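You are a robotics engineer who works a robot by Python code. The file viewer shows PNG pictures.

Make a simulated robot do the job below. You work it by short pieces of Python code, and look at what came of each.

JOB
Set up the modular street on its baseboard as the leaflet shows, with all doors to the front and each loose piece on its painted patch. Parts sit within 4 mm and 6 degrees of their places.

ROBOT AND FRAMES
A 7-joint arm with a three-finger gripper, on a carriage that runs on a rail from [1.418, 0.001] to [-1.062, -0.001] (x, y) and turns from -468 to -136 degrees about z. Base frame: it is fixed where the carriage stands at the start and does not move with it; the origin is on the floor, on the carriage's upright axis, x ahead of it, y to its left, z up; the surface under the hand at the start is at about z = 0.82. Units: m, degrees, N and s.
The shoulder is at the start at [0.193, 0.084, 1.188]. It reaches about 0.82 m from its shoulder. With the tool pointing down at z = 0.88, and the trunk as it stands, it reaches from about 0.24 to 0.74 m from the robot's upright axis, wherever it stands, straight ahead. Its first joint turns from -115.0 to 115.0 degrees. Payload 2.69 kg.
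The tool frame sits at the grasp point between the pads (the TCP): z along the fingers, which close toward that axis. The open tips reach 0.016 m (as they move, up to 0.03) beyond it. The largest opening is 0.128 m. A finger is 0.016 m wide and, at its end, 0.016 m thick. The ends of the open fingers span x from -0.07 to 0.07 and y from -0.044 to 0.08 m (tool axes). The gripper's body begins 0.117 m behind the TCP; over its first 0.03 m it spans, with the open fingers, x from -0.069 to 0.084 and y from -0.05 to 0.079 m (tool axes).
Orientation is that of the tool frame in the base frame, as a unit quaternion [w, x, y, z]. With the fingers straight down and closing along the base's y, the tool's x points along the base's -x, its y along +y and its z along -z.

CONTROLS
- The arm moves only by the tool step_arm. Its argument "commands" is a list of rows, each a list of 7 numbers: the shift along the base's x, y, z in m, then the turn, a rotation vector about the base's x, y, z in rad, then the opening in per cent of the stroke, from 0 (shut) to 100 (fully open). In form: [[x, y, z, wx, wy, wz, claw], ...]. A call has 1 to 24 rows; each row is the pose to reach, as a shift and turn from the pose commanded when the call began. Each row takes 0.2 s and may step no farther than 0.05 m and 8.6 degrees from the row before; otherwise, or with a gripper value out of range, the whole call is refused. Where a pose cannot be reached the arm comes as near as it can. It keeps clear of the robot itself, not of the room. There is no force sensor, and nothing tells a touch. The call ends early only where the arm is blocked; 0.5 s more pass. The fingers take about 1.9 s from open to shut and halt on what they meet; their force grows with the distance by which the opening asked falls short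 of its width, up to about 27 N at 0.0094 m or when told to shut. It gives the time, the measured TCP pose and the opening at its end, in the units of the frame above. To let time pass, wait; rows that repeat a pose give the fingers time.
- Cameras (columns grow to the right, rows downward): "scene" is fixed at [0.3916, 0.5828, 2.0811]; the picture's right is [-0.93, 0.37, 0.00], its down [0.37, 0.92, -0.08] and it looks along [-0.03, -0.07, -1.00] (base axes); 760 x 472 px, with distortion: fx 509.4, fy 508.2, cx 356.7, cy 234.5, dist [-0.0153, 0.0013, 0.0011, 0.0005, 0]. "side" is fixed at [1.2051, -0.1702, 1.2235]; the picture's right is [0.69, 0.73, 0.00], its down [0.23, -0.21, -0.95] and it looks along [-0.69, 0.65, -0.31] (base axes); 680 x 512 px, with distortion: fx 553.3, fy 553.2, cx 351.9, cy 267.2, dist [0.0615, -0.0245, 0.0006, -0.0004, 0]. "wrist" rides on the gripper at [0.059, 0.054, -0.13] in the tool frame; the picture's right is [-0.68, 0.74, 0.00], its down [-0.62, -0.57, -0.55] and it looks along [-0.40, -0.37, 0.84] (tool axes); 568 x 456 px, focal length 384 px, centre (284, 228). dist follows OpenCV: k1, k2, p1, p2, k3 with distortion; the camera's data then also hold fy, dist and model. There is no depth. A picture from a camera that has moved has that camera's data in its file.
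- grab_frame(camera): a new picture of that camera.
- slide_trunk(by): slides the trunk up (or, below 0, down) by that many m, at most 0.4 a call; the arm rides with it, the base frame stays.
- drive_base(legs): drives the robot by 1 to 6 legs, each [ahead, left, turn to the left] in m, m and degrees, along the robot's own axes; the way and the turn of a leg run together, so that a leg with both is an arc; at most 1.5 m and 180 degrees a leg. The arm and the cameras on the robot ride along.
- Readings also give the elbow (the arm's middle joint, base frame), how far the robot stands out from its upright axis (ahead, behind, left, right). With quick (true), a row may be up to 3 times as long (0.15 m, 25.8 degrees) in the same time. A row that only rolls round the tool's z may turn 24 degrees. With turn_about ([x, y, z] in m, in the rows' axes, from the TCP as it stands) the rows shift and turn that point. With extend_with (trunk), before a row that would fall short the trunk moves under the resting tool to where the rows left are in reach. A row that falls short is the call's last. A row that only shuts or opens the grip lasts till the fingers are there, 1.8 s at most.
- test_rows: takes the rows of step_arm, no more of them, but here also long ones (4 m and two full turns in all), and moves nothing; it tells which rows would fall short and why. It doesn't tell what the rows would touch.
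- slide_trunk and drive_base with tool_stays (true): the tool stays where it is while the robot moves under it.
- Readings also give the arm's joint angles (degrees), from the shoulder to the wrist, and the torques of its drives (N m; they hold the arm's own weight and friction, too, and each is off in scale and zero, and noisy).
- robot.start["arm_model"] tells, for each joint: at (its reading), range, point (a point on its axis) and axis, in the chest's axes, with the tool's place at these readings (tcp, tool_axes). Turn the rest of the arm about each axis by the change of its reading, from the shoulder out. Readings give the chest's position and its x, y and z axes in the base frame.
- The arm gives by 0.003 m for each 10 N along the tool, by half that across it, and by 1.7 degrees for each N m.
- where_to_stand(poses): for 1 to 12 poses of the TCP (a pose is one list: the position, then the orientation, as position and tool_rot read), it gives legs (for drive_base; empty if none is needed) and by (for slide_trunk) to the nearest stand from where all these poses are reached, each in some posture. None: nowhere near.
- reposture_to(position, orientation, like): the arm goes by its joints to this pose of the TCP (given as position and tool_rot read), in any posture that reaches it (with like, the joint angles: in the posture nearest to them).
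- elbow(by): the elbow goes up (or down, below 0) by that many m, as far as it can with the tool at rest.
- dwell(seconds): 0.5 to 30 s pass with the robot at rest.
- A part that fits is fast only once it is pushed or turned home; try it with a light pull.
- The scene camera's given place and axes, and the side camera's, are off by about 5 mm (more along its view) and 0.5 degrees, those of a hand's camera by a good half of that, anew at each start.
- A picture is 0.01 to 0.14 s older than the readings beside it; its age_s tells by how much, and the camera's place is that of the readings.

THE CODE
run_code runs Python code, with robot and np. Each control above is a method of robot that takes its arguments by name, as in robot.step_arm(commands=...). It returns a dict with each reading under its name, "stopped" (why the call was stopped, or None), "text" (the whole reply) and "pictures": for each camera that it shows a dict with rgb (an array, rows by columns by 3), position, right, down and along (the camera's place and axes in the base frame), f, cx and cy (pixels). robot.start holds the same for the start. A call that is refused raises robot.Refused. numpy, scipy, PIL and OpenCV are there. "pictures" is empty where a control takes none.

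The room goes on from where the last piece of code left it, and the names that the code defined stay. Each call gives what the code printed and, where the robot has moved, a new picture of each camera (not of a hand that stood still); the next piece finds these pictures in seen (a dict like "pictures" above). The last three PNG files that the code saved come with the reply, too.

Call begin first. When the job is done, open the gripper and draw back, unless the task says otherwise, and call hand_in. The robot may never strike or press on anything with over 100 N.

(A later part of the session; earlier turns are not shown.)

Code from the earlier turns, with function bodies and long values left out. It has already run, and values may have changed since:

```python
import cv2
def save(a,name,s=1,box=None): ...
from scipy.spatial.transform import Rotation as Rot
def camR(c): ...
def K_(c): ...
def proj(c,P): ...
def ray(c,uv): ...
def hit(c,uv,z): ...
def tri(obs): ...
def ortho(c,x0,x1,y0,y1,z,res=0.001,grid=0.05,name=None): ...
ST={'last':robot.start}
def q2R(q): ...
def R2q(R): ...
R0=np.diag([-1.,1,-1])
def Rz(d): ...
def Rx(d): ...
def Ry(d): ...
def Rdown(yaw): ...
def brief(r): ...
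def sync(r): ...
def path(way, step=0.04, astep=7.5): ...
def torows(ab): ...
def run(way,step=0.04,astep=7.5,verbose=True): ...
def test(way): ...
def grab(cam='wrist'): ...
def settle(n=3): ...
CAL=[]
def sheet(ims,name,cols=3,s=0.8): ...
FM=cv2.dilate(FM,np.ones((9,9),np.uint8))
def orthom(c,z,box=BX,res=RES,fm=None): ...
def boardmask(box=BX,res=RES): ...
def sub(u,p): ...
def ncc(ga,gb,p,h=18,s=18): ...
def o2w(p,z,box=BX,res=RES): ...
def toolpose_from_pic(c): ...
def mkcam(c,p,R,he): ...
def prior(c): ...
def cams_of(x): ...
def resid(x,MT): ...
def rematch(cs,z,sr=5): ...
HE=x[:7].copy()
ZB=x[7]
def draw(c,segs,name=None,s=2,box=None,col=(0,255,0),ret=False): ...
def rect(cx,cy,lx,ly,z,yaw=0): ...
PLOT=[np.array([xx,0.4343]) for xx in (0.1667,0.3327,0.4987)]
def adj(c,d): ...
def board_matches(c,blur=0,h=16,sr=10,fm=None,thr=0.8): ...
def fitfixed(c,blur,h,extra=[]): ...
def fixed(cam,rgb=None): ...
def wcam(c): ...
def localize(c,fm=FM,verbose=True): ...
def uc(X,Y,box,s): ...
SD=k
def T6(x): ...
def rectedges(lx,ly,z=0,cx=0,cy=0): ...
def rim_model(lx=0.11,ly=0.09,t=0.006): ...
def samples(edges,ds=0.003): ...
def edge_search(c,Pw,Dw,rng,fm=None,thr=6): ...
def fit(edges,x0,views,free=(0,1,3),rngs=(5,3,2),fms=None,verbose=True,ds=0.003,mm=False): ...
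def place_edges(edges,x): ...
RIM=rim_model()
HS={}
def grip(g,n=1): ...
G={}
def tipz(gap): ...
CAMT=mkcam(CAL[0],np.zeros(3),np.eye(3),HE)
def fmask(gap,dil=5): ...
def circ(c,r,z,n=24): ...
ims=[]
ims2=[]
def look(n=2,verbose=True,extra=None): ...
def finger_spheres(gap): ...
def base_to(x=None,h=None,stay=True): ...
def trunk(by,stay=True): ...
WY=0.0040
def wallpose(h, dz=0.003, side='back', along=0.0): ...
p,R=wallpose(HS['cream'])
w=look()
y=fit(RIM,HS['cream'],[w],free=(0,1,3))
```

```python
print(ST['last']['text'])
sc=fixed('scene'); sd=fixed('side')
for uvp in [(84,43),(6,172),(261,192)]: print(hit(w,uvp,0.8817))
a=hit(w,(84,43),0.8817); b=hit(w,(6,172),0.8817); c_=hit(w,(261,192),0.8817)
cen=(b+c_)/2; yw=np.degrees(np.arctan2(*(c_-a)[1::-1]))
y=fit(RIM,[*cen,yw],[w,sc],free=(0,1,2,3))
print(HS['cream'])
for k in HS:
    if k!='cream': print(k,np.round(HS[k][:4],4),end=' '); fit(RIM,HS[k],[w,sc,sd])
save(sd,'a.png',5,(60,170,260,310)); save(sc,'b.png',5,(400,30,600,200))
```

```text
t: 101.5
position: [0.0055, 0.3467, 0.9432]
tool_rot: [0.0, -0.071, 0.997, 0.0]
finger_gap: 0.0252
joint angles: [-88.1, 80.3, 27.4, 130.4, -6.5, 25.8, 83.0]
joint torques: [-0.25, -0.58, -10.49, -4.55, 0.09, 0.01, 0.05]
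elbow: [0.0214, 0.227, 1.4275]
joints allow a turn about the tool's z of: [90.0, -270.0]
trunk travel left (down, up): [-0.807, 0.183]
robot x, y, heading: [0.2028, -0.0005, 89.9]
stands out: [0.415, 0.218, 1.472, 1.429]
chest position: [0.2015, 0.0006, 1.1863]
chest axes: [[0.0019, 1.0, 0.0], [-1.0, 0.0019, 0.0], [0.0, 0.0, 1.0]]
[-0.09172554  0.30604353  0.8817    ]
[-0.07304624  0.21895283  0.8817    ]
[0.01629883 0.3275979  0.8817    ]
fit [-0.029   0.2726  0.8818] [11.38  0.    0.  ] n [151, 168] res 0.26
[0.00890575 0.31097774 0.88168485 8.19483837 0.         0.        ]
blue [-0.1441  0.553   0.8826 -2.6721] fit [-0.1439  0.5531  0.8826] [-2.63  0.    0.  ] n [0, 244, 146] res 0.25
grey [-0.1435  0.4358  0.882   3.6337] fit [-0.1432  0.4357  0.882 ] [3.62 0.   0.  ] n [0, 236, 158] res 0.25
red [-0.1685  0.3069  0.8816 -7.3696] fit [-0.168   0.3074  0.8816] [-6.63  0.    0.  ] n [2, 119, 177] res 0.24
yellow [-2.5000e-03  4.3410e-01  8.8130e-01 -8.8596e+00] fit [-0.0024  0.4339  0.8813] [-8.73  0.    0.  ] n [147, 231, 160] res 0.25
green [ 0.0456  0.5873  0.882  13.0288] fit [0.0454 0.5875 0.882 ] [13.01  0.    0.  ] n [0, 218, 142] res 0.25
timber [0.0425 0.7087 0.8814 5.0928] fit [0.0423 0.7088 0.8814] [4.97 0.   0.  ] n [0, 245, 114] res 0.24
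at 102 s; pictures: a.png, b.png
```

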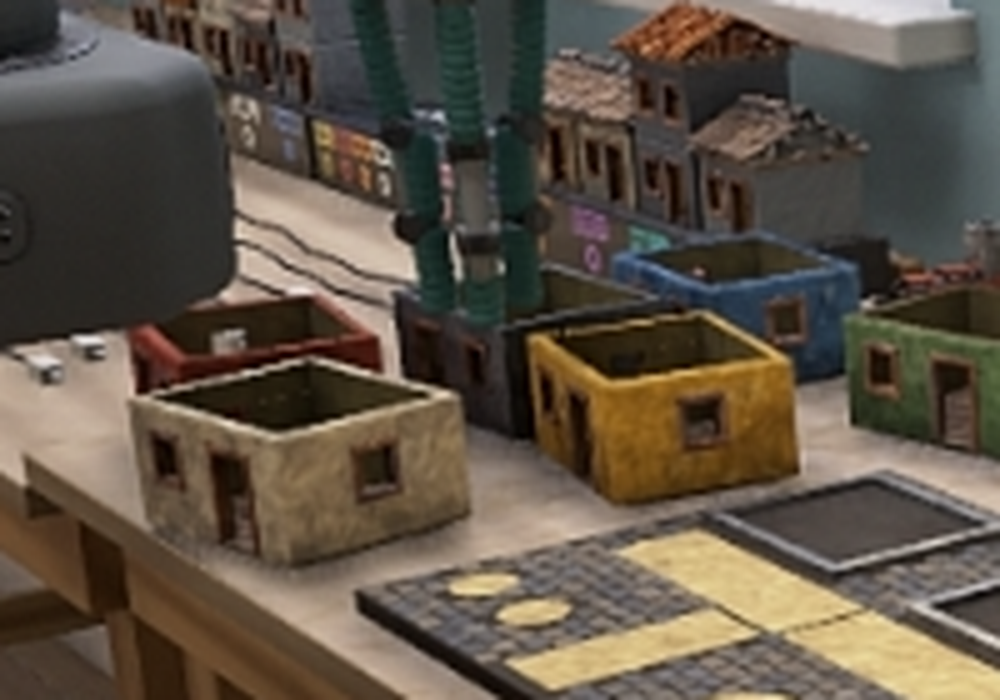

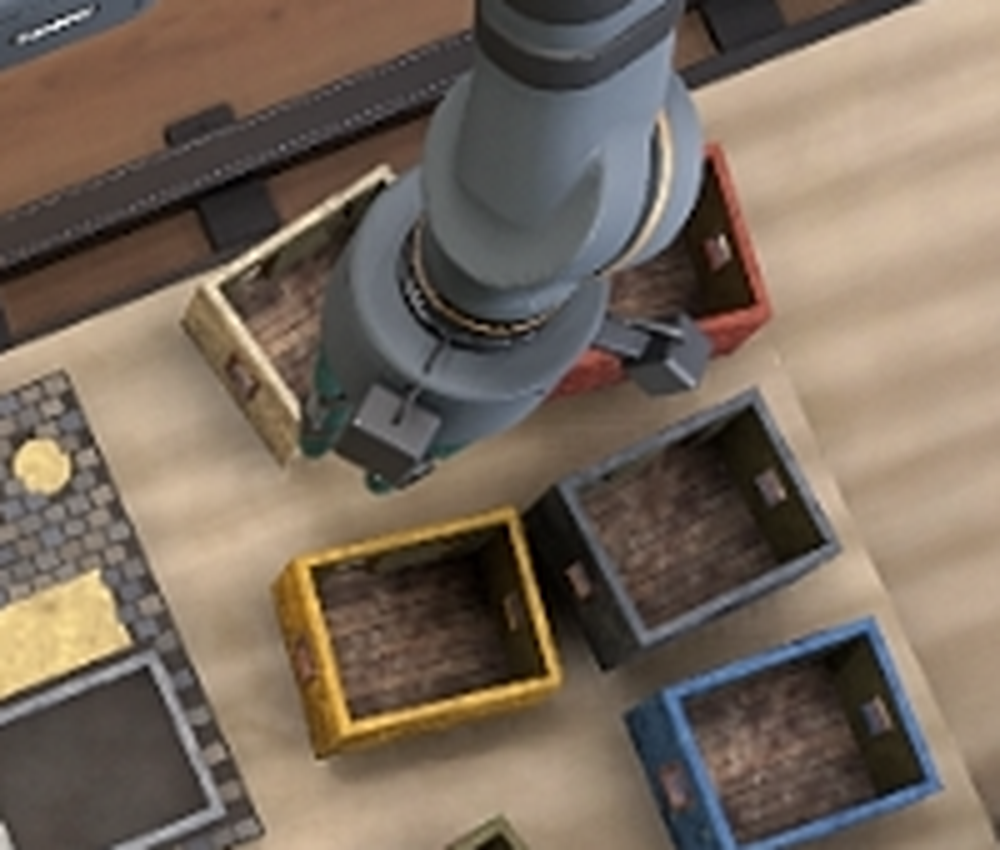

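```python
HS['cream']=y.copy()
p,R=wallpose(HS['cream'])
run([(p+[0,0,0.065],R,20,0.01)])
w=look(); y=fit(RIM,HS['cream'],[w],free=(0,1,3))
draw(w,place_edges(RIM,y),'a.png',1.5); print(ST['last']['chest position'], w['tpe'])
```

```text
t 103.2 p [-0.0357, 0.31, 0.9503] yaw 11.3 z [ 0.004  0.004 -1.   ] gap 0.0252 q [-94.6, 77.4, 25.0, 133.1, -7.1, 25.2, 90.1] base [0.2028, -0.0005, 89.9] 
fix n 22 res 0.04 d(prior) [ 0.5  1.  -0.1] [ 0.01  0.02 -0.02] d(cmd) [0.6 0.  0.2]
fit [-0.0292  0.2725  0.8818] [11.35  0.    0.  ] n [128] res 0.28
[0.2015, 0.0007, 1.1863] [-0.03587695  0.30990224  0.94998214]
at 104 s; pictures: scene, wrist, side, a.png
```

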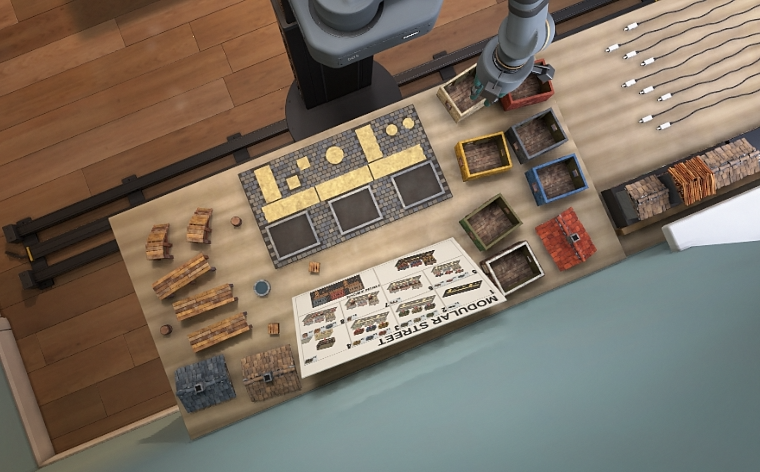

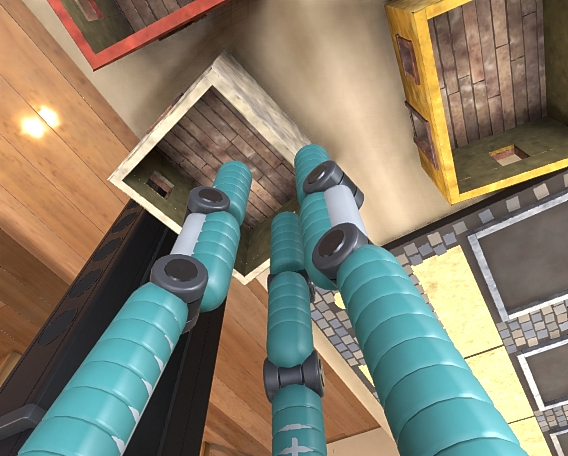

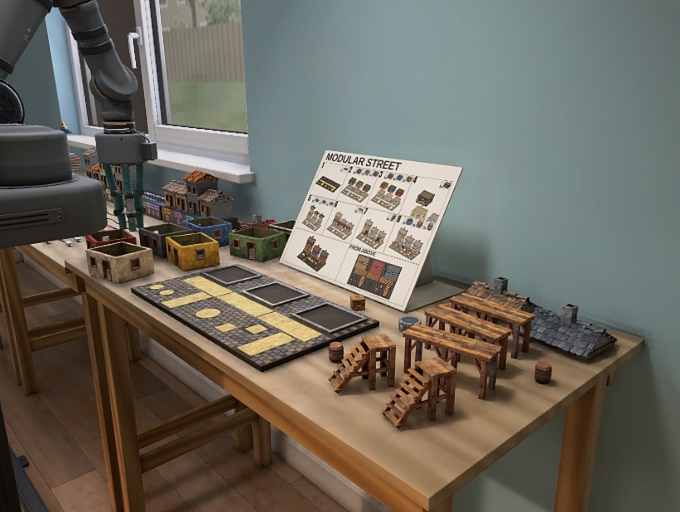

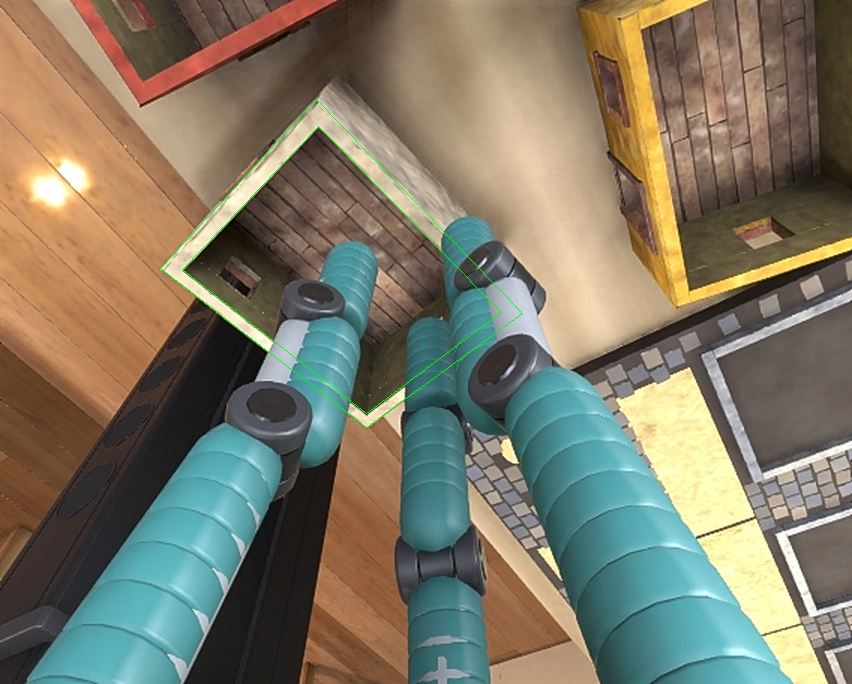

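```python
def nudge(w,p,R,step=0.006,g=None):
    # move so that the tool (as seen in w) comes to p,R
    dp=np.array(p)-w['tpe']; dR=R@w['tRe'].T
    return run([(ST['p']+dp,dR@ST['R'],g,step)],astep=4,verbose=False)
def perr(w,p,R): return np.round((w['tpe']-p)*1e3,1),np.round(np.degrees(Rot.from_matrix(w['tRe']@R.T).as_rotvec()),2)
def refit(model,x0,w,tol=0.004,nmin=50,**kw):
    y=fit(model,x0,[w],**kw)
    p,R=T6(y); Pm,Dm=samples(model); ok,q,n=edge_search(w,Pm@R.T+p,Dm@R.T,2,w.get('fm',FM))
    e=np.abs(((proj(w,Pm@R.T+p)-q)*n).sum(1))[ok]
    if (e<0.8).sum()<nmin or np.linalg.norm(y[:3]-np.array(x0[:3]))>tol:
        draw(w,place_edges(model,y),'a.png',1.5); raise RuntimeError('fit doubtful: %d good'%(e<0.8).sum())
    return y
def descend_house(k,side='back',along=0.):
    w=look(); y=refit(RIM,HS[k],w)
    p,R=wallpose(y,side=side,along=along); nudge(w,p+[0,0,0.034],R,0.008)
    w=look(); y=refit(RIM,y,w); p,R=wallpose(y,side=side,along=along); print('err',perr(w,p+[0,0,0.034],R))
    nudge(w,p+[0,0,0.015],R,0.005)
    w=look(); y=refit(RIM,y,w); p,R=wallpose(y,side=side,along=along); print('err',perr(w,p+[0,0,0.015],R))
    nudge(w,p,R,0.005)
    w=look(); y=refit(RIM,y,w); p,R=wallpose(y,side=side,along=along); print('err',perr(w,p,R))
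    return w,y
w,y=descend_house('cream')
r=grip(0,3); print('gap',r['finger_gap'])
w=look(); y2=fit(RIM,y,[w],free=(0,1,2,3,4,5))
draw(w,place_edges(RIM,y2),'a.png',1.5);
```

```text
fix n 22 res 0.03 d(prior) [ 0.5  1.  -0. ] [ 0.01  0.02 -0.02] d(cmd) [0.7 0.  0.3]
fit [-0.0292  0.2725  0.8818] [11.37  0.    0.  ] n [127] res 0.31
fix n 14 res 0.05 d(prior) [1.  1.  0.2] [ 0.   -0.   -0.04] d(cmd) [0.4 0.8 0.5]
fit [-0.0289  0.2726  0.8818] [11.41  0.    0.  ] n [121] res 0.39
err (array([-0.5,  0.7,  0.2]), array([ 0.07, -0.11, -0.11]))
no board fix
fit [-0.0278  0.2728  0.8818] [11.48  0.    0.  ] n [117] res 0.47
err (array([-0.1, -1. , -0.3]), array([-0.25,  0.11, -0.07]))
no board fix
fit [-0.0293  0.2717  0.8818] [11.26  0.    0.  ] n [109] res 0.45
err (array([0.3, 0.1, 0.2]), array([ 0.1 , -0.05,  0.44]))
gap 0.0126
no board fix
fit [-0.0293  0.2721  0.8836] [11.57  0.63  0.44] n [98] res 0.27
at 111 s; pictures: scene, wrist, side, a.png
```

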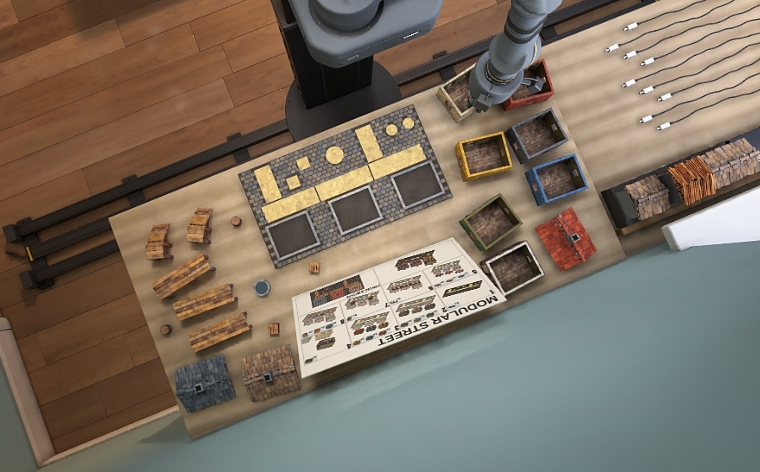

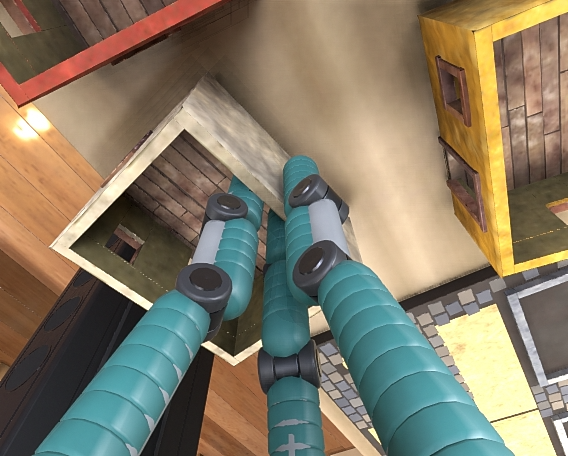

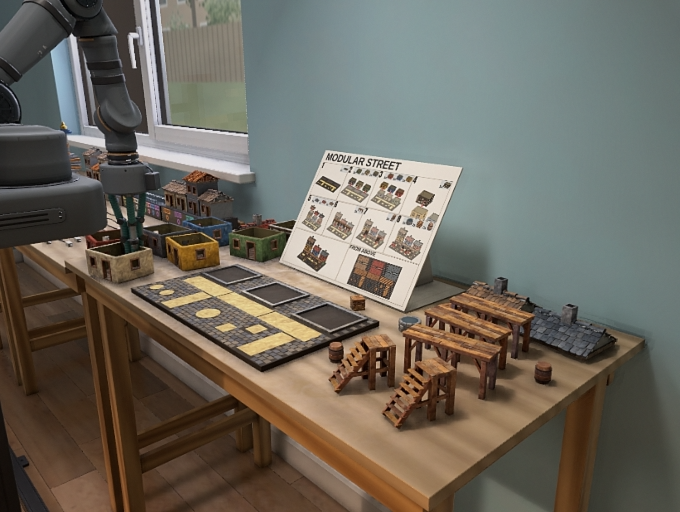

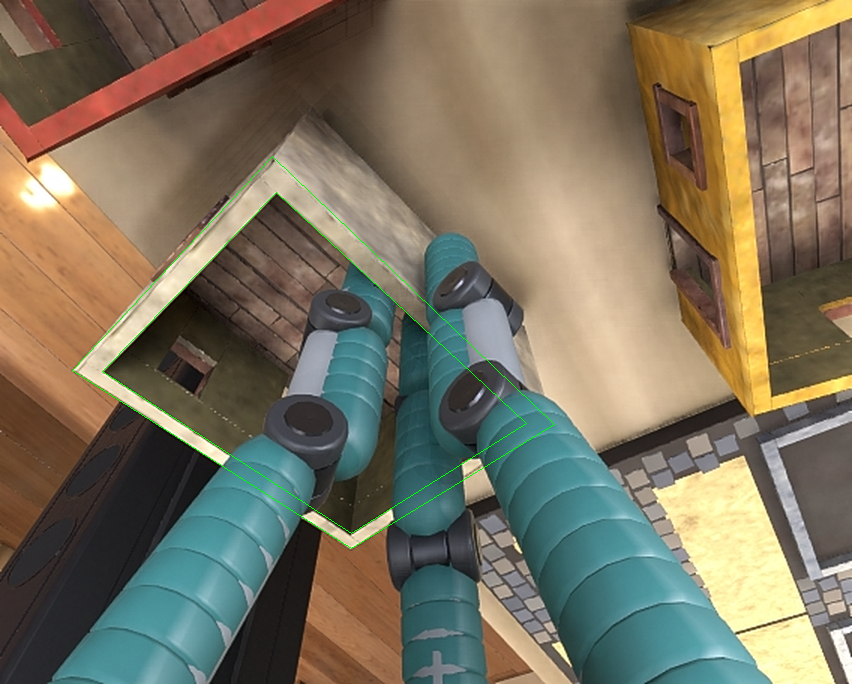

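```python
def rel(w,y):  # object pose in the tool frame
    p,R=T6(y); return w['tRe'].T@(p-w['tpe']),w['tRe'].T@R
def pose6(p,R):
    e=Rot.from_matrix(R).as_euler('ZXY',degrees=True); return np.r_[p,e]
def held(w,rl): return pose6(w['tpe']+w['tRe']@rl[0],w['tRe']@rl[1])
def showrel(rl): print('rel',np.round(rl[0]*1e3,1),np.round(pose6(rl[0],R0@rl[1])[3:],2))
RL=rel(w,y2); showrel(RL)
run([(ST['p']+[0,0,0.02],None,None,0.005)])
w=look(); y=fit(RIM,held(w,RL),[w],free=range(6)); RL=rel(w,y); showrel(RL); print(w['gap'])
run([(ST['p']+[0,0,0.09],None,None,0.015),((0.15,0.40,1.0),Rdown(5),None,0.02),((0.3327,0.4723,0.98),Rdown(0),None,0.02)])
w=look(); y=fit(RIM,held(w,RL),[w],free=range(6)); RL=rel(w,y); showrel(RL); print(w['gap'])
sd=fixed('side'); sc=fixed('scene')
y3=fit(RIM,y,[w,sd,sc],free=range(6))
u=proj(sd,y[:3]).astype(int)
draw(sd,place_edges(RIM,y3),'a.png',7,(u[0]-70,u[1]-35,u[0]+70,u[1]+75))
draw(w,place_edges(RIM,y3),'b.png',1.8);
```

```text
rel [  0.5 -37.6   1.3] [-0.13  0.54  0.51]
t 112.2 p [-0.0365, 0.3092, 0.906] yaw 11.7 z [ 0.002  0.002 -1.   ] gap 0.0126 q [-95.3, 78.1, 34.0, 133.3, -4.6, 14.6, 92.6] base [0.2028, -0.0005, 89.9] 
fix n 11 res 0.04 d(prior) [-0.1  0.6  0. ] [ 0.   -0.    0.06] d(cmd) [-0.1  0.3  1.5]
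fit [-0.0296  0.2733  0.9045] [11.64  0.54  0.39] n [99] res 0.34
rel [  0.5 -37.8   1.5] [-0.15  0.45  0.48]
0.0126
t 118.9 p [0.3326, 0.4715, 0.9822] yaw 0.2 z [-0.     0.002 -1.   ] gap 0.0126 q [-42.2, 81.0, 34.8, 102.2, -13.1, 50.0, 37.8] base [0.2028, -0.0005, 89.9] 
fix n 49 res 0.07 d(prior) [-0.1 -0.1 -0.5] [-0.02  0.   -0.05] d(cmd) [-0.8 -1.9  1.7]
fit [0.3314 0.4331 0.9807] [0.01 1.19 0.73] n [98] res 0.42
rel [  0.6 -37.4   0.9] [-0.07  1.11  0.76]
0.0126
fit [0.3314 0.4327 0.9803] [-0.12  0.56  0.39] n [98, 111, 85] res 0.27
at 119 s; pictures: scene, wrist, side, a.png, b.png
```

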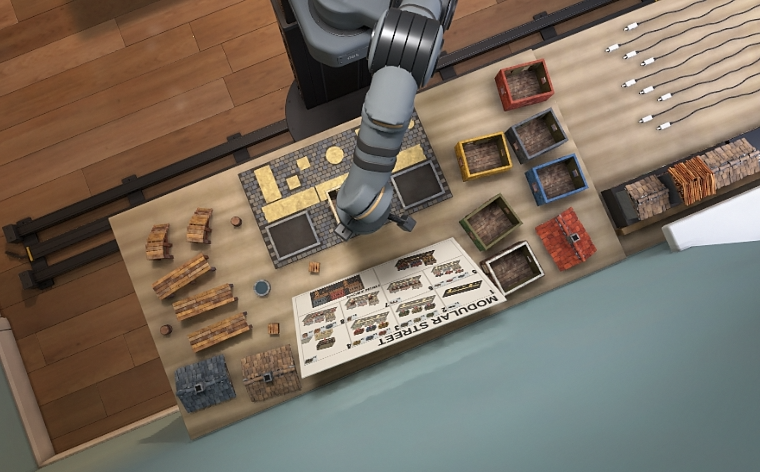

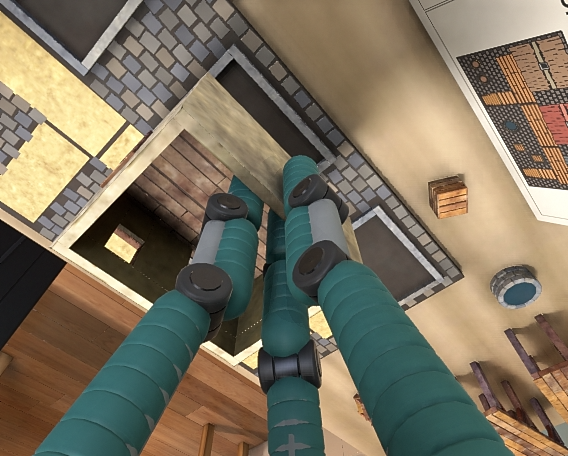

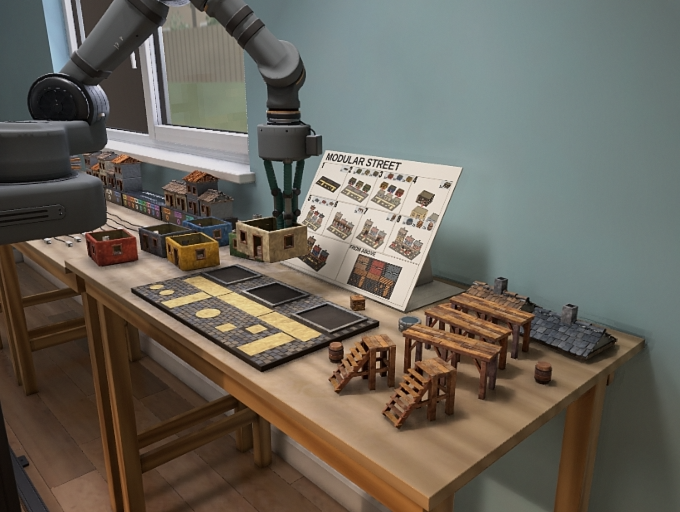

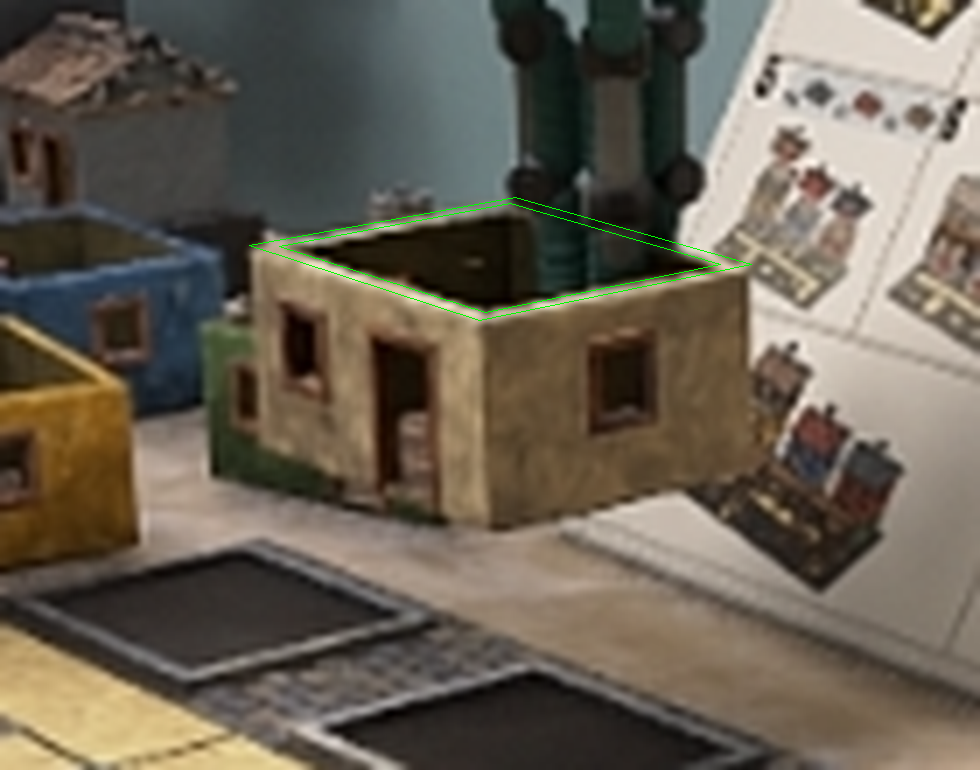

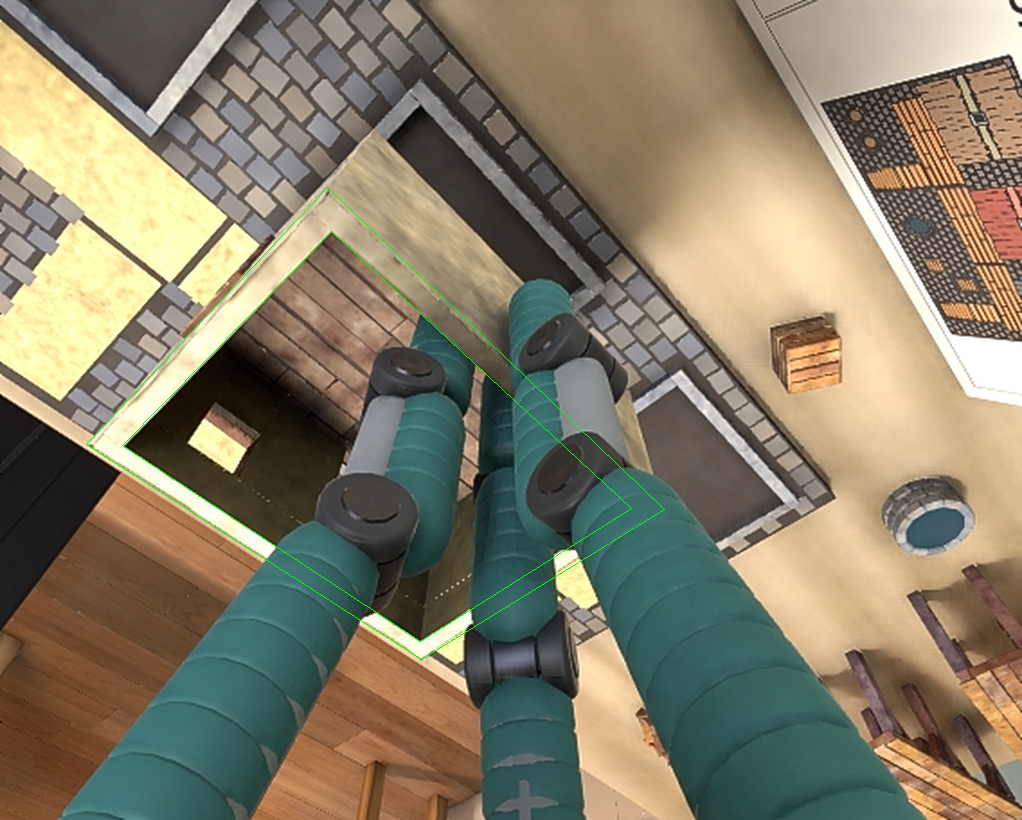

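```python
p,R=T6(y3); c0=p+R@[0.055,-0.045,0]
uvb=uc(492,528,(u[0]-70,u[1]-35),7)
hs=np.linspace(0.04,0.07,301); e=[np.linalg.norm(proj(sd,c0-R[:,2]*h)-uvb) for h in hs]; print('wall h',hs[np.argmin(e)],min(e))
c0=p+R@[-0.055,0.045,0]; e=[np.linalg.norm(proj(w,c0-R[:,2]*h)-uc(373,132,(0,0),1.8)) for h in hs]; print('wall h',hs[np.argmin(e)],min(e))
# table height from board's lower corner
uvb=uc(568,527,(120,240),4); zs=np.linspace(0.81,0.83,201); e=[np.linalg.norm(proj(SD,[0.5655,0.2413,z])-uvb) for z in zs]; print('table',zs[np.argmin(e)],min(e))
def tool_for(objpose,rl):
    p,R=T6(objpose); Rt=R@rl[1].T; return p-Rt@rl[0],Rt
def house_mask(rl,h=0.06):
    pts=np.r_[rect(0,0,0.114,0.094,0.001),rect(0,0,0.114,0.094,-h)]@rl[1].T+rl[0]
    m=np.zeros((456,568),np.uint8); cv2.fillConvexPoly(m,cv2.convexHull(np.round(proj(CAMT,pts)).astype(np.int32)),1); return m
RL=rel(w,y3); showrel(RL)
tgt=np.r_[PLOT[1],ZB+0.005+0.06+0.006,0,0,0]
p,R=tool_for(tgt,RL); nudge(w,p,R,0.01)
for i in range(2):
    w=look(extra=house_mask(RL)); print(np.round(held(w,RL),4),perr(w,p,R))
    if i==0: nudge(w,p,R)
sd=fixed('side'); y=fit(RIM,held(w,RL),[w,sd],free=range(6))
u=proj(sd,y[:3]).astype(int)
fr=[rect(*PLOT[1],0.11,0.09,ZB+0.005)]
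draw(sd,place_edges(RIM,y)+fr,'a.png',7,(u[0]-70,u[1]-35,u[0]+70,u[1]+75))
draw(w,place_edges(RIM,y)+fr,'b.png',1.8);
```

```text
wall h 0.05650000000000001 0.43807140551194995
wall h 0.049300000000000004 1.1110083163235305
table 0.8226 0.710479807309051
rel [  0.6 -37.8   1.3] [-0.2   0.49  0.42]
fix n 71 res 0.05 d(prior) [ 0.1 -0.9 -0.2] [-0.02  0.11  0.02] d(cmd) [-1.1 -0.8 -0.2]
[ 0.3323  0.4354  0.9019 -0.1406 -0.2019  0.1936] (array([-0.3,  1.1, -1.9]), array([-0.2 ,  0.19, -0.14]))
fix n 69 res 0.05 d(prior) [ 0.1 -0.2  0.6] [-0.01  0.1  -0.09] d(cmd) [-0.9 -1.   0.4]
[ 3.328e-01  4.340e-01  9.041e-01 -1.152e-01  3.142e-01  4.000e-04] (array([ 0.2, -0.3,  0.6]), array([ 0.31,  0.  , -0.12]))
fit [0.345  0.4252 0.9083] [-1.25 -1.03 -1.44] n [25, 132] res 0.18
at 123 s; pictures: scene, wrist, side, a.png, b.png
```

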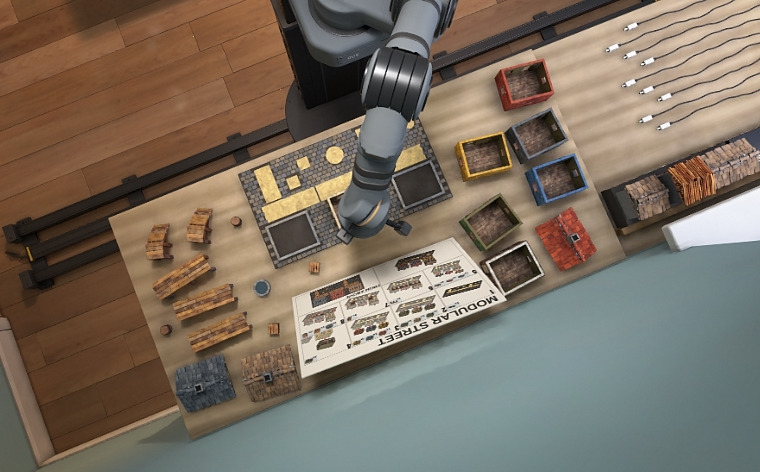

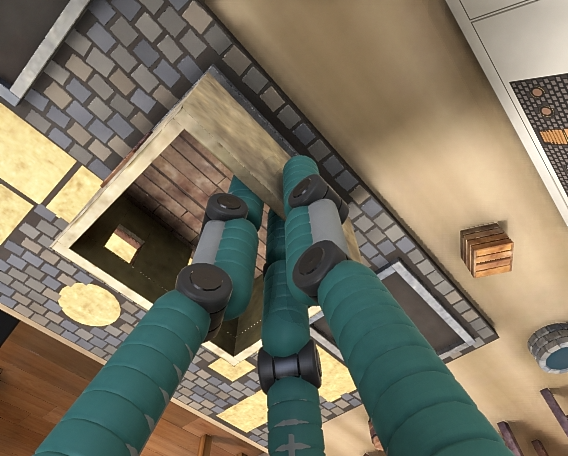

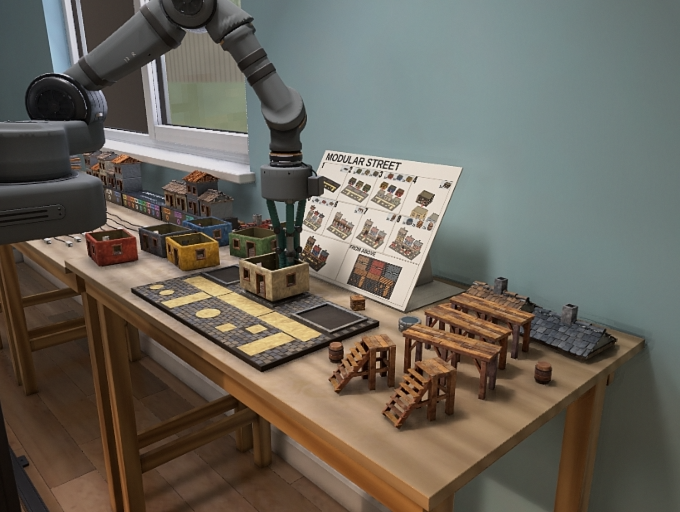

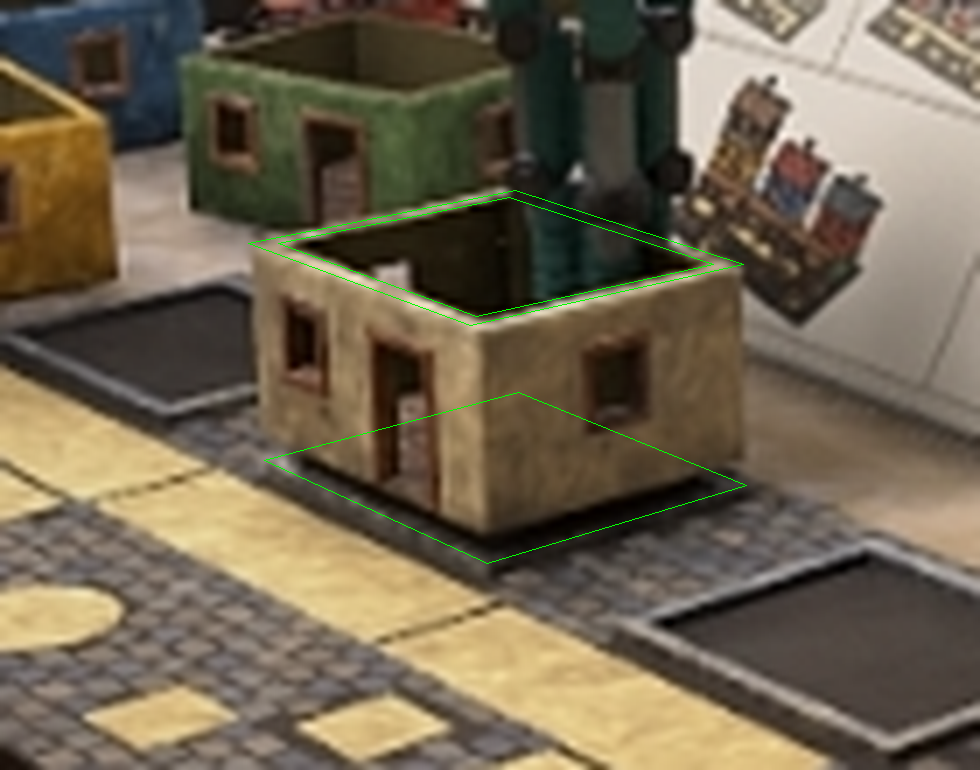

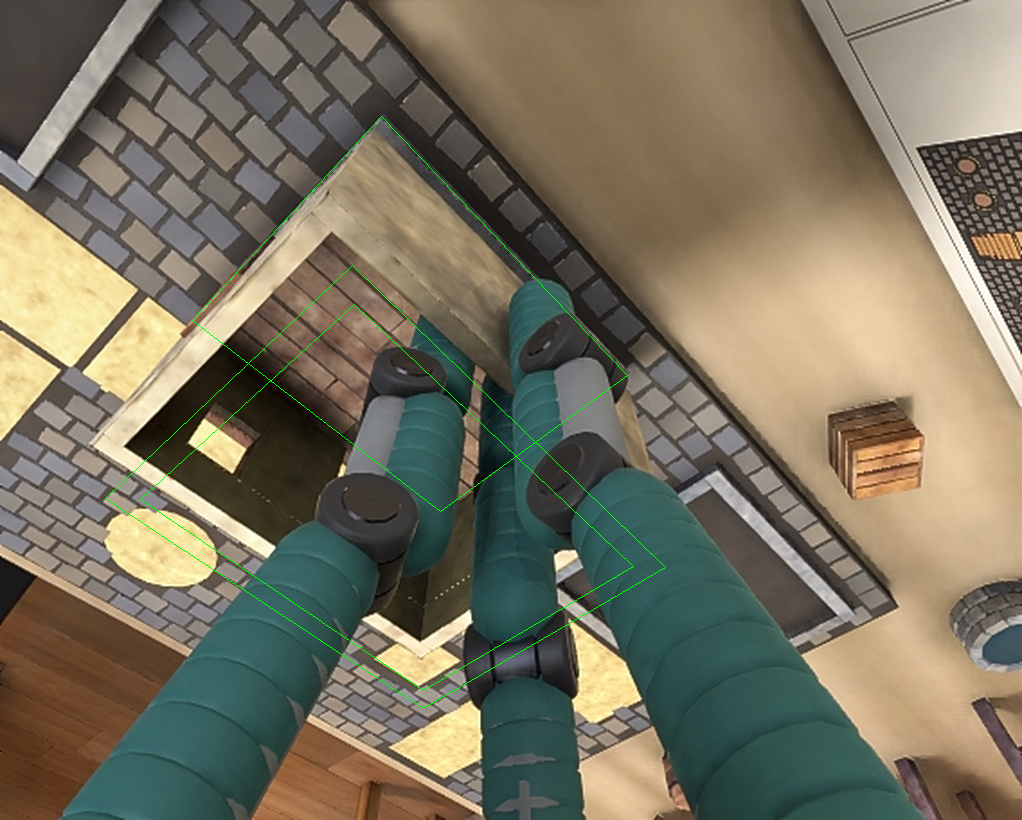

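```python
def look(n=2,verbose=True,extra=None):
    if n: settle(n)
    c=grab(); fm=fmask(c['gap']); c['fm']=fm
    return localize(c,fm if extra is None else fm|extra,verbose)
np.set_printoptions(suppress=True,linewidth=160)
HW=0.056
zs=ZB+0.005+HW
for dz in (0.006,0.003,0.0,-0.0012):
    p,R=tool_for(np.r_[PLOT[1],zs+dz,0,0,0],RL); nudge(w,p,R,0.002)
    w=look(extra=house_mask(RL)); y=fit(RIM,held(w,RL),[w],free=range(6),rngs=(3,2)); print(dz,np.round(held(w,RL),4),perr(w,p,R),ST['last']['joint torques'])
sd=fixed('side'); y=fit(RIM,held(w,RL),[w,sd],free=range(6))
draw(sd,place_edges(RIM,y)+fr,'a.png',7,(u[0]-70,u[1]-35,u[0]+70,u[1]+75));
```

```text
fix n 71 res 0.06 d(prior) [0.3 0.3 0.2] [-0.01  0.08  0.02] d(cmd) [ 0.3 -0.6  0.8]
fit [0.3342 0.435  0.9003] [0.41 0.24 0.12] n [101] res 0.30
0.006 [ 0.3341  0.4348  0.9002  0.2546 -0.1432 -0.1196] (array([1.3, 0.5, 0.4]), array([-0.14, -0.12,  0.25])) [-0.79, -0.42, -14.57, -5.12, 0.09, 0.01, 0.03]
fix n 68 res 0.05 d(prior) [ 0.1  0.  -0.1] [0.04 0.04 0.07] d(cmd) [-0.1 -0.3  1.1]
fit [0.3324 0.4347 0.8969] [0.21 0.46 0.1 ] n [104] res 0.41
0.003 [0.3324 0.4346 0.8969 0.1543 0.0649 0.0029] (array([-0.4,  0.3,  0.3]), array([0.06, 0.  , 0.15])) [-0.6, -0.32, -13.12, -3.54, -0.32, 0.36, 0.06]
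fix n 67 res 0.04 d(prior) [ 0.4  0.7 -0.4] [0.1  0.11 0.16] d(cmd) [-0.3 -0.2  4. ]
fit [0.3325 0.4343 0.897 ] [0.14 1.38 0.36] n [104] res 0.40
0.0 [0.3326 0.4344 0.8966 0.1504 0.1856 0.1732] (array([-0.2,  0.1,  3. ]), array([0.19, 0.17, 0.15])) [-0.78, -0.25, -10.79, -1.96, -0.35, 0.31, 0.06]
!!! short 0.008711397269751621 0.6294956705396292
t: 127.6
position: [0.3329, 0.4711, 0.8981]
tool_rot: [0.002, 0.0, 1.0, -0.003]
finger_gap: 0.0126
joint angles: [-43.4, 81.8, 47.6, 101.8, -10.0, 35.6, 43.1]
joint torques: [1.67, 0.49, -6.65, -1.1, -0.48, 0.02, 0.1]
elbow: [0.2376, 0.3595, 1.3602]
joints allow a turn about the tool's z of: [130.0, -230.0]
trunk travel left (down, up): [-0.807, 0.183]
robot x, y, heading: [0.2028, -0.0005, 89.9]
stands out: [0.552, 0.219, 1.472, 1.429]
chest position: [0.1992, -0.0014, 1.1919]
chest axes: [[0.0018, 1.0, 0.0011], [-1.0, 0.0018, -0.0006], [-0.0006, -0.0011, 1.0]]
Traceback (most recent call last):
  File "code23", line 10, in <module>
    p,R=tool_for(np.r_[PLOT[1],zs+dz,0,0,0],RL); nudge(w,p,R,0.002)
                                                 ~~~~~^^^^^^^^^^^^^
  File "code20", line 5, in nudge
    return run([(ST['p']+dp,dR@ST['R'],g,step)],astep=4,verbose=False)
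  File "code3", line 39, in run
    print('!!! short',err,ae); print(r['text']); sync(r); raise RuntimeError('move fell short')
                                                          ^^^^^^^^^^^^^^^^^^^^^^^^^^^^^^^^^^^^^
RuntimeError: move fell short
at 128 s; pictures: scene, wrist, side
```

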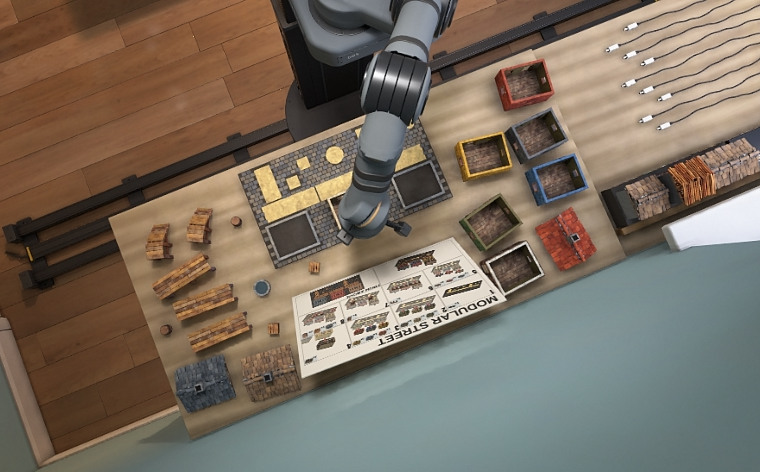

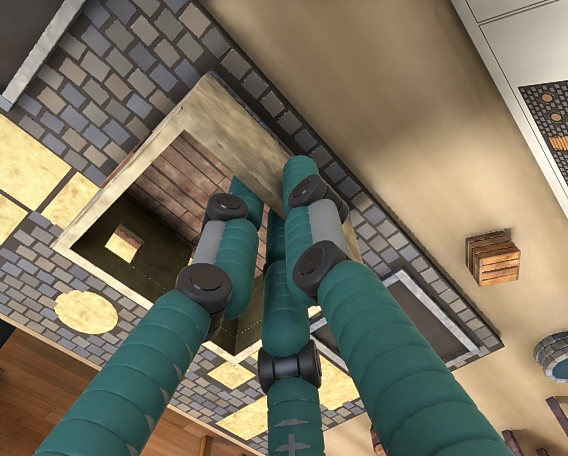

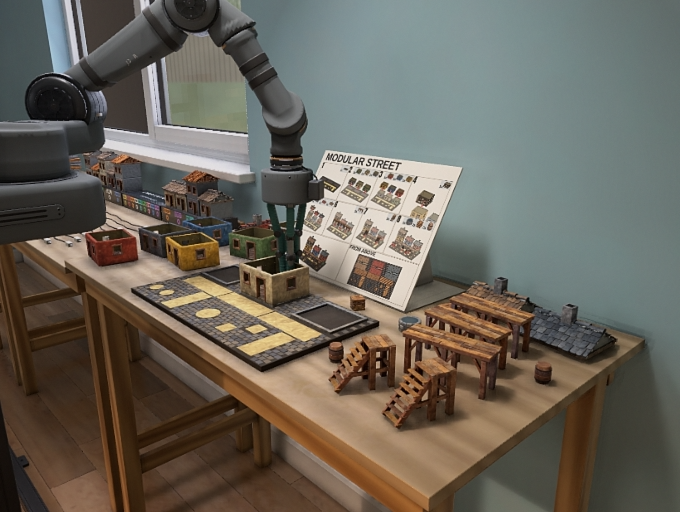

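```python
r=robot.step_arm(commands=[[0,0,0.004,0,0,0,0],[0,0,0.008,0,0,0,0],[0,0,0.008,0,0,0,0]]); print(r['text']); sync(r)
w=look(extra=house_mask(RL)); sd=fixed('side'); y=fit(RIM,held(w,RL),[w,sd],free=range(6))
bx=(u[0]-50,u[1]-20,u[0]+50,u[1]+55)
a=draw(sd,[],None,7,bx); b=draw(sd,[rect(*PLOT[1],0.11,0.09,ZB+0.005),rect(*PLOT[1],0.11,0.09,ZB)],None,7,bx)
sheet([(255*(a/255.)**0.6).astype(np.uint8),b],'a.png',2,1)
draw(w,[],'b.png',5,(150,40,330,190));
```

```text
t: 128.7
position: [0.3346, 0.4724, 0.8992]
tool_rot: [0.005, 0.001, 1.0, -0.008]
finger_gap: 0.0126
joint angles: [-43.3, 81.6, 47.3, 101.9, -11.0, 36.1, 44.1]
joint torques: [-1.31, 0.17, -14.13, -3.47, -0.28, 0.24, 0.09]
elbow: [0.2378, 0.3614, 1.3634]
joints allow a turn about the tool's z of: [130.0, -230.0]
trunk travel left (down, up): [-0.807, 0.183]
robot x, y, heading: [0.2028, -0.0005, 89.9]
stands out: [0.553, 0.218, 1.472, 1.429]
chest position: [0.1998, 0.0003, 1.1925]
chest axes: [[0.0019, 1.0, -0.0002], [-1.0, 0.0019, 0.0], [0.0, 0.0002, 1.0]]
fix n 70 res 0.05 d(prior) [-0.2 -0.7 -0. ] [ 0.04  0.01 -0.01] d(cmd) [-1.3 -0.3 -0.4]
fit [0.3328 0.4345 0.8977] [-0.25 -0.38 -0.4 ] n [100, 142] res 0.30
at 129 s; pictures: scene, wrist, side, a.png, b.png
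```

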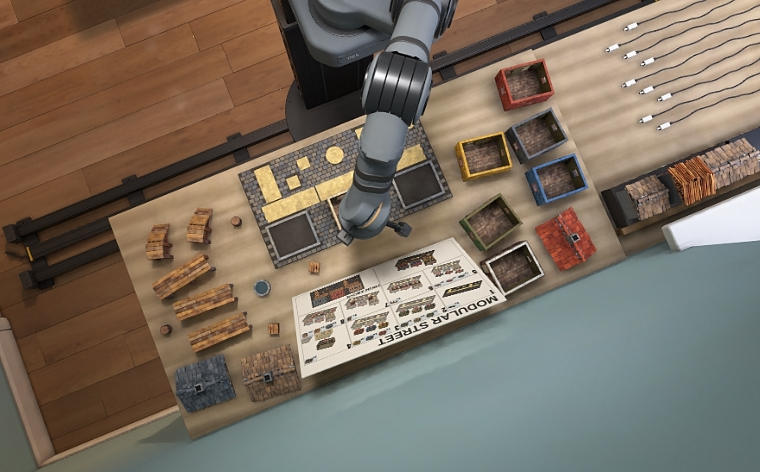

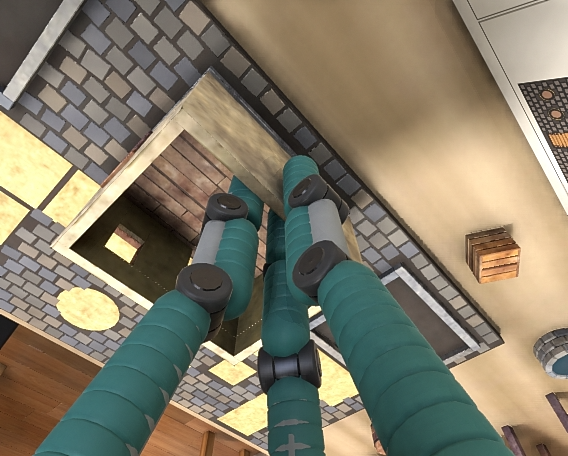

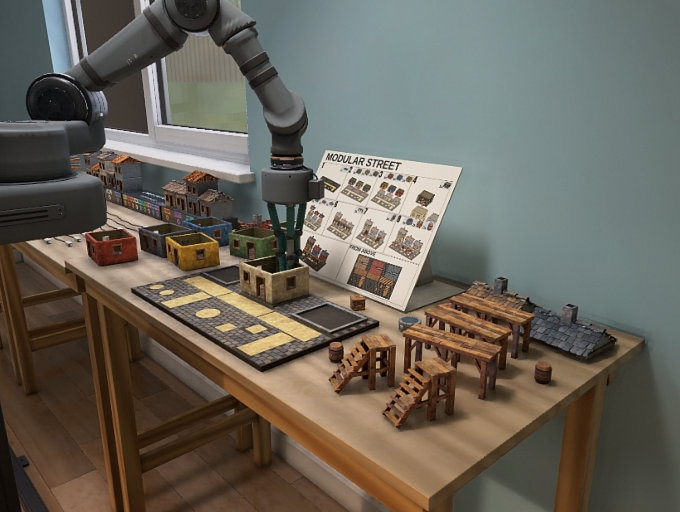

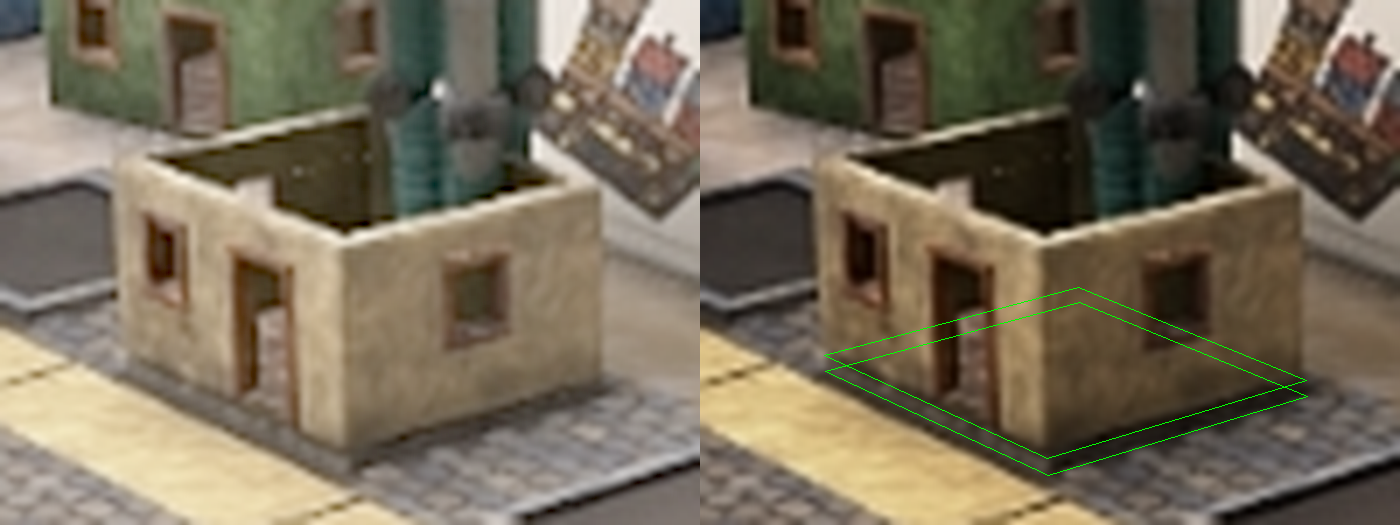

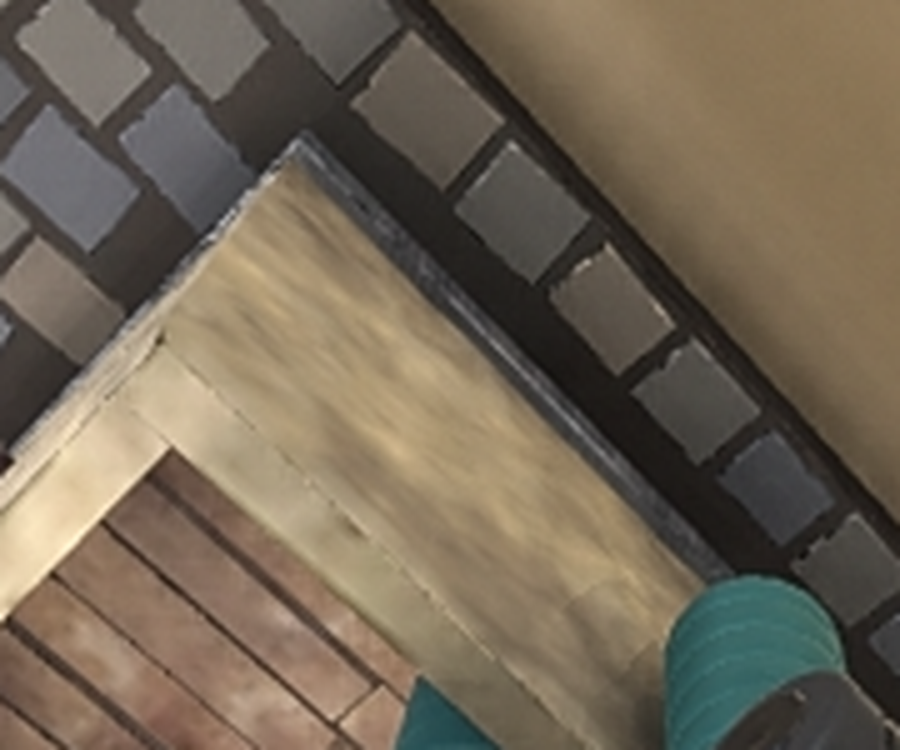

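```python
ST['p']=w['tpe']+[0,0,-0.0003]; ST['R']=w['tRe'].copy()
run([(ST['p']+[0,0,-0.001],None,0,0.001)],verbose=False)
r=grip(20,2)
w=look(); y=fit(RIM,y,[w,fixed('side')],free=range(6))
run([(ST['p']+[0,0,0.08],None,None,0.01)])
w=look(); sd=fixed('side'); y=fit(RIM,y,[w,sd],free=range(6))
a=draw(sd,[],None,7,bx); b=draw(sd,[rect(*PLOT[1],0.11,0.09,ZB+0.005),rect(*PLOT[1],0.11,0.09,ZB)],None,7,bx)
sheet([(255*(a/255.)**0.6).astype(np.uint8),b],'a.png',2,1)
```

```text
fix n 83 res 0.05 d(prior) [ 0.7  0.3 -0.2] [ 0.01  0.02 -0.02] d(cmd) [-0.4 -0.3 -0.6]
fit [0.3329 0.4343 0.896 ] [-0.03  0.79  0.09] n [110, 143] res 0.31
t 133.3 p [0.3334, 0.4705, 0.9768] yaw -0.0 z [ 0.01  -0.018 -1.   ] gap 0.0251 q [-40.6, 78.6, 35.2, 102.7, -14.5, 49.4, 40.2] base [0.2028, -0.0005, 89.9] 
fix n 103 res 0.04 d(prior) [0.  0.5 0.4] [-0.02  0.03 -0.05] d(cmd) [ 0.1 -0.5 -0.5]
fit [0.3329 0.4343 0.8957] [0.06 0.26 0.06] n [104, 186] res 0.30
at 134 s; pictures: scene, wrist, side, a.png
```

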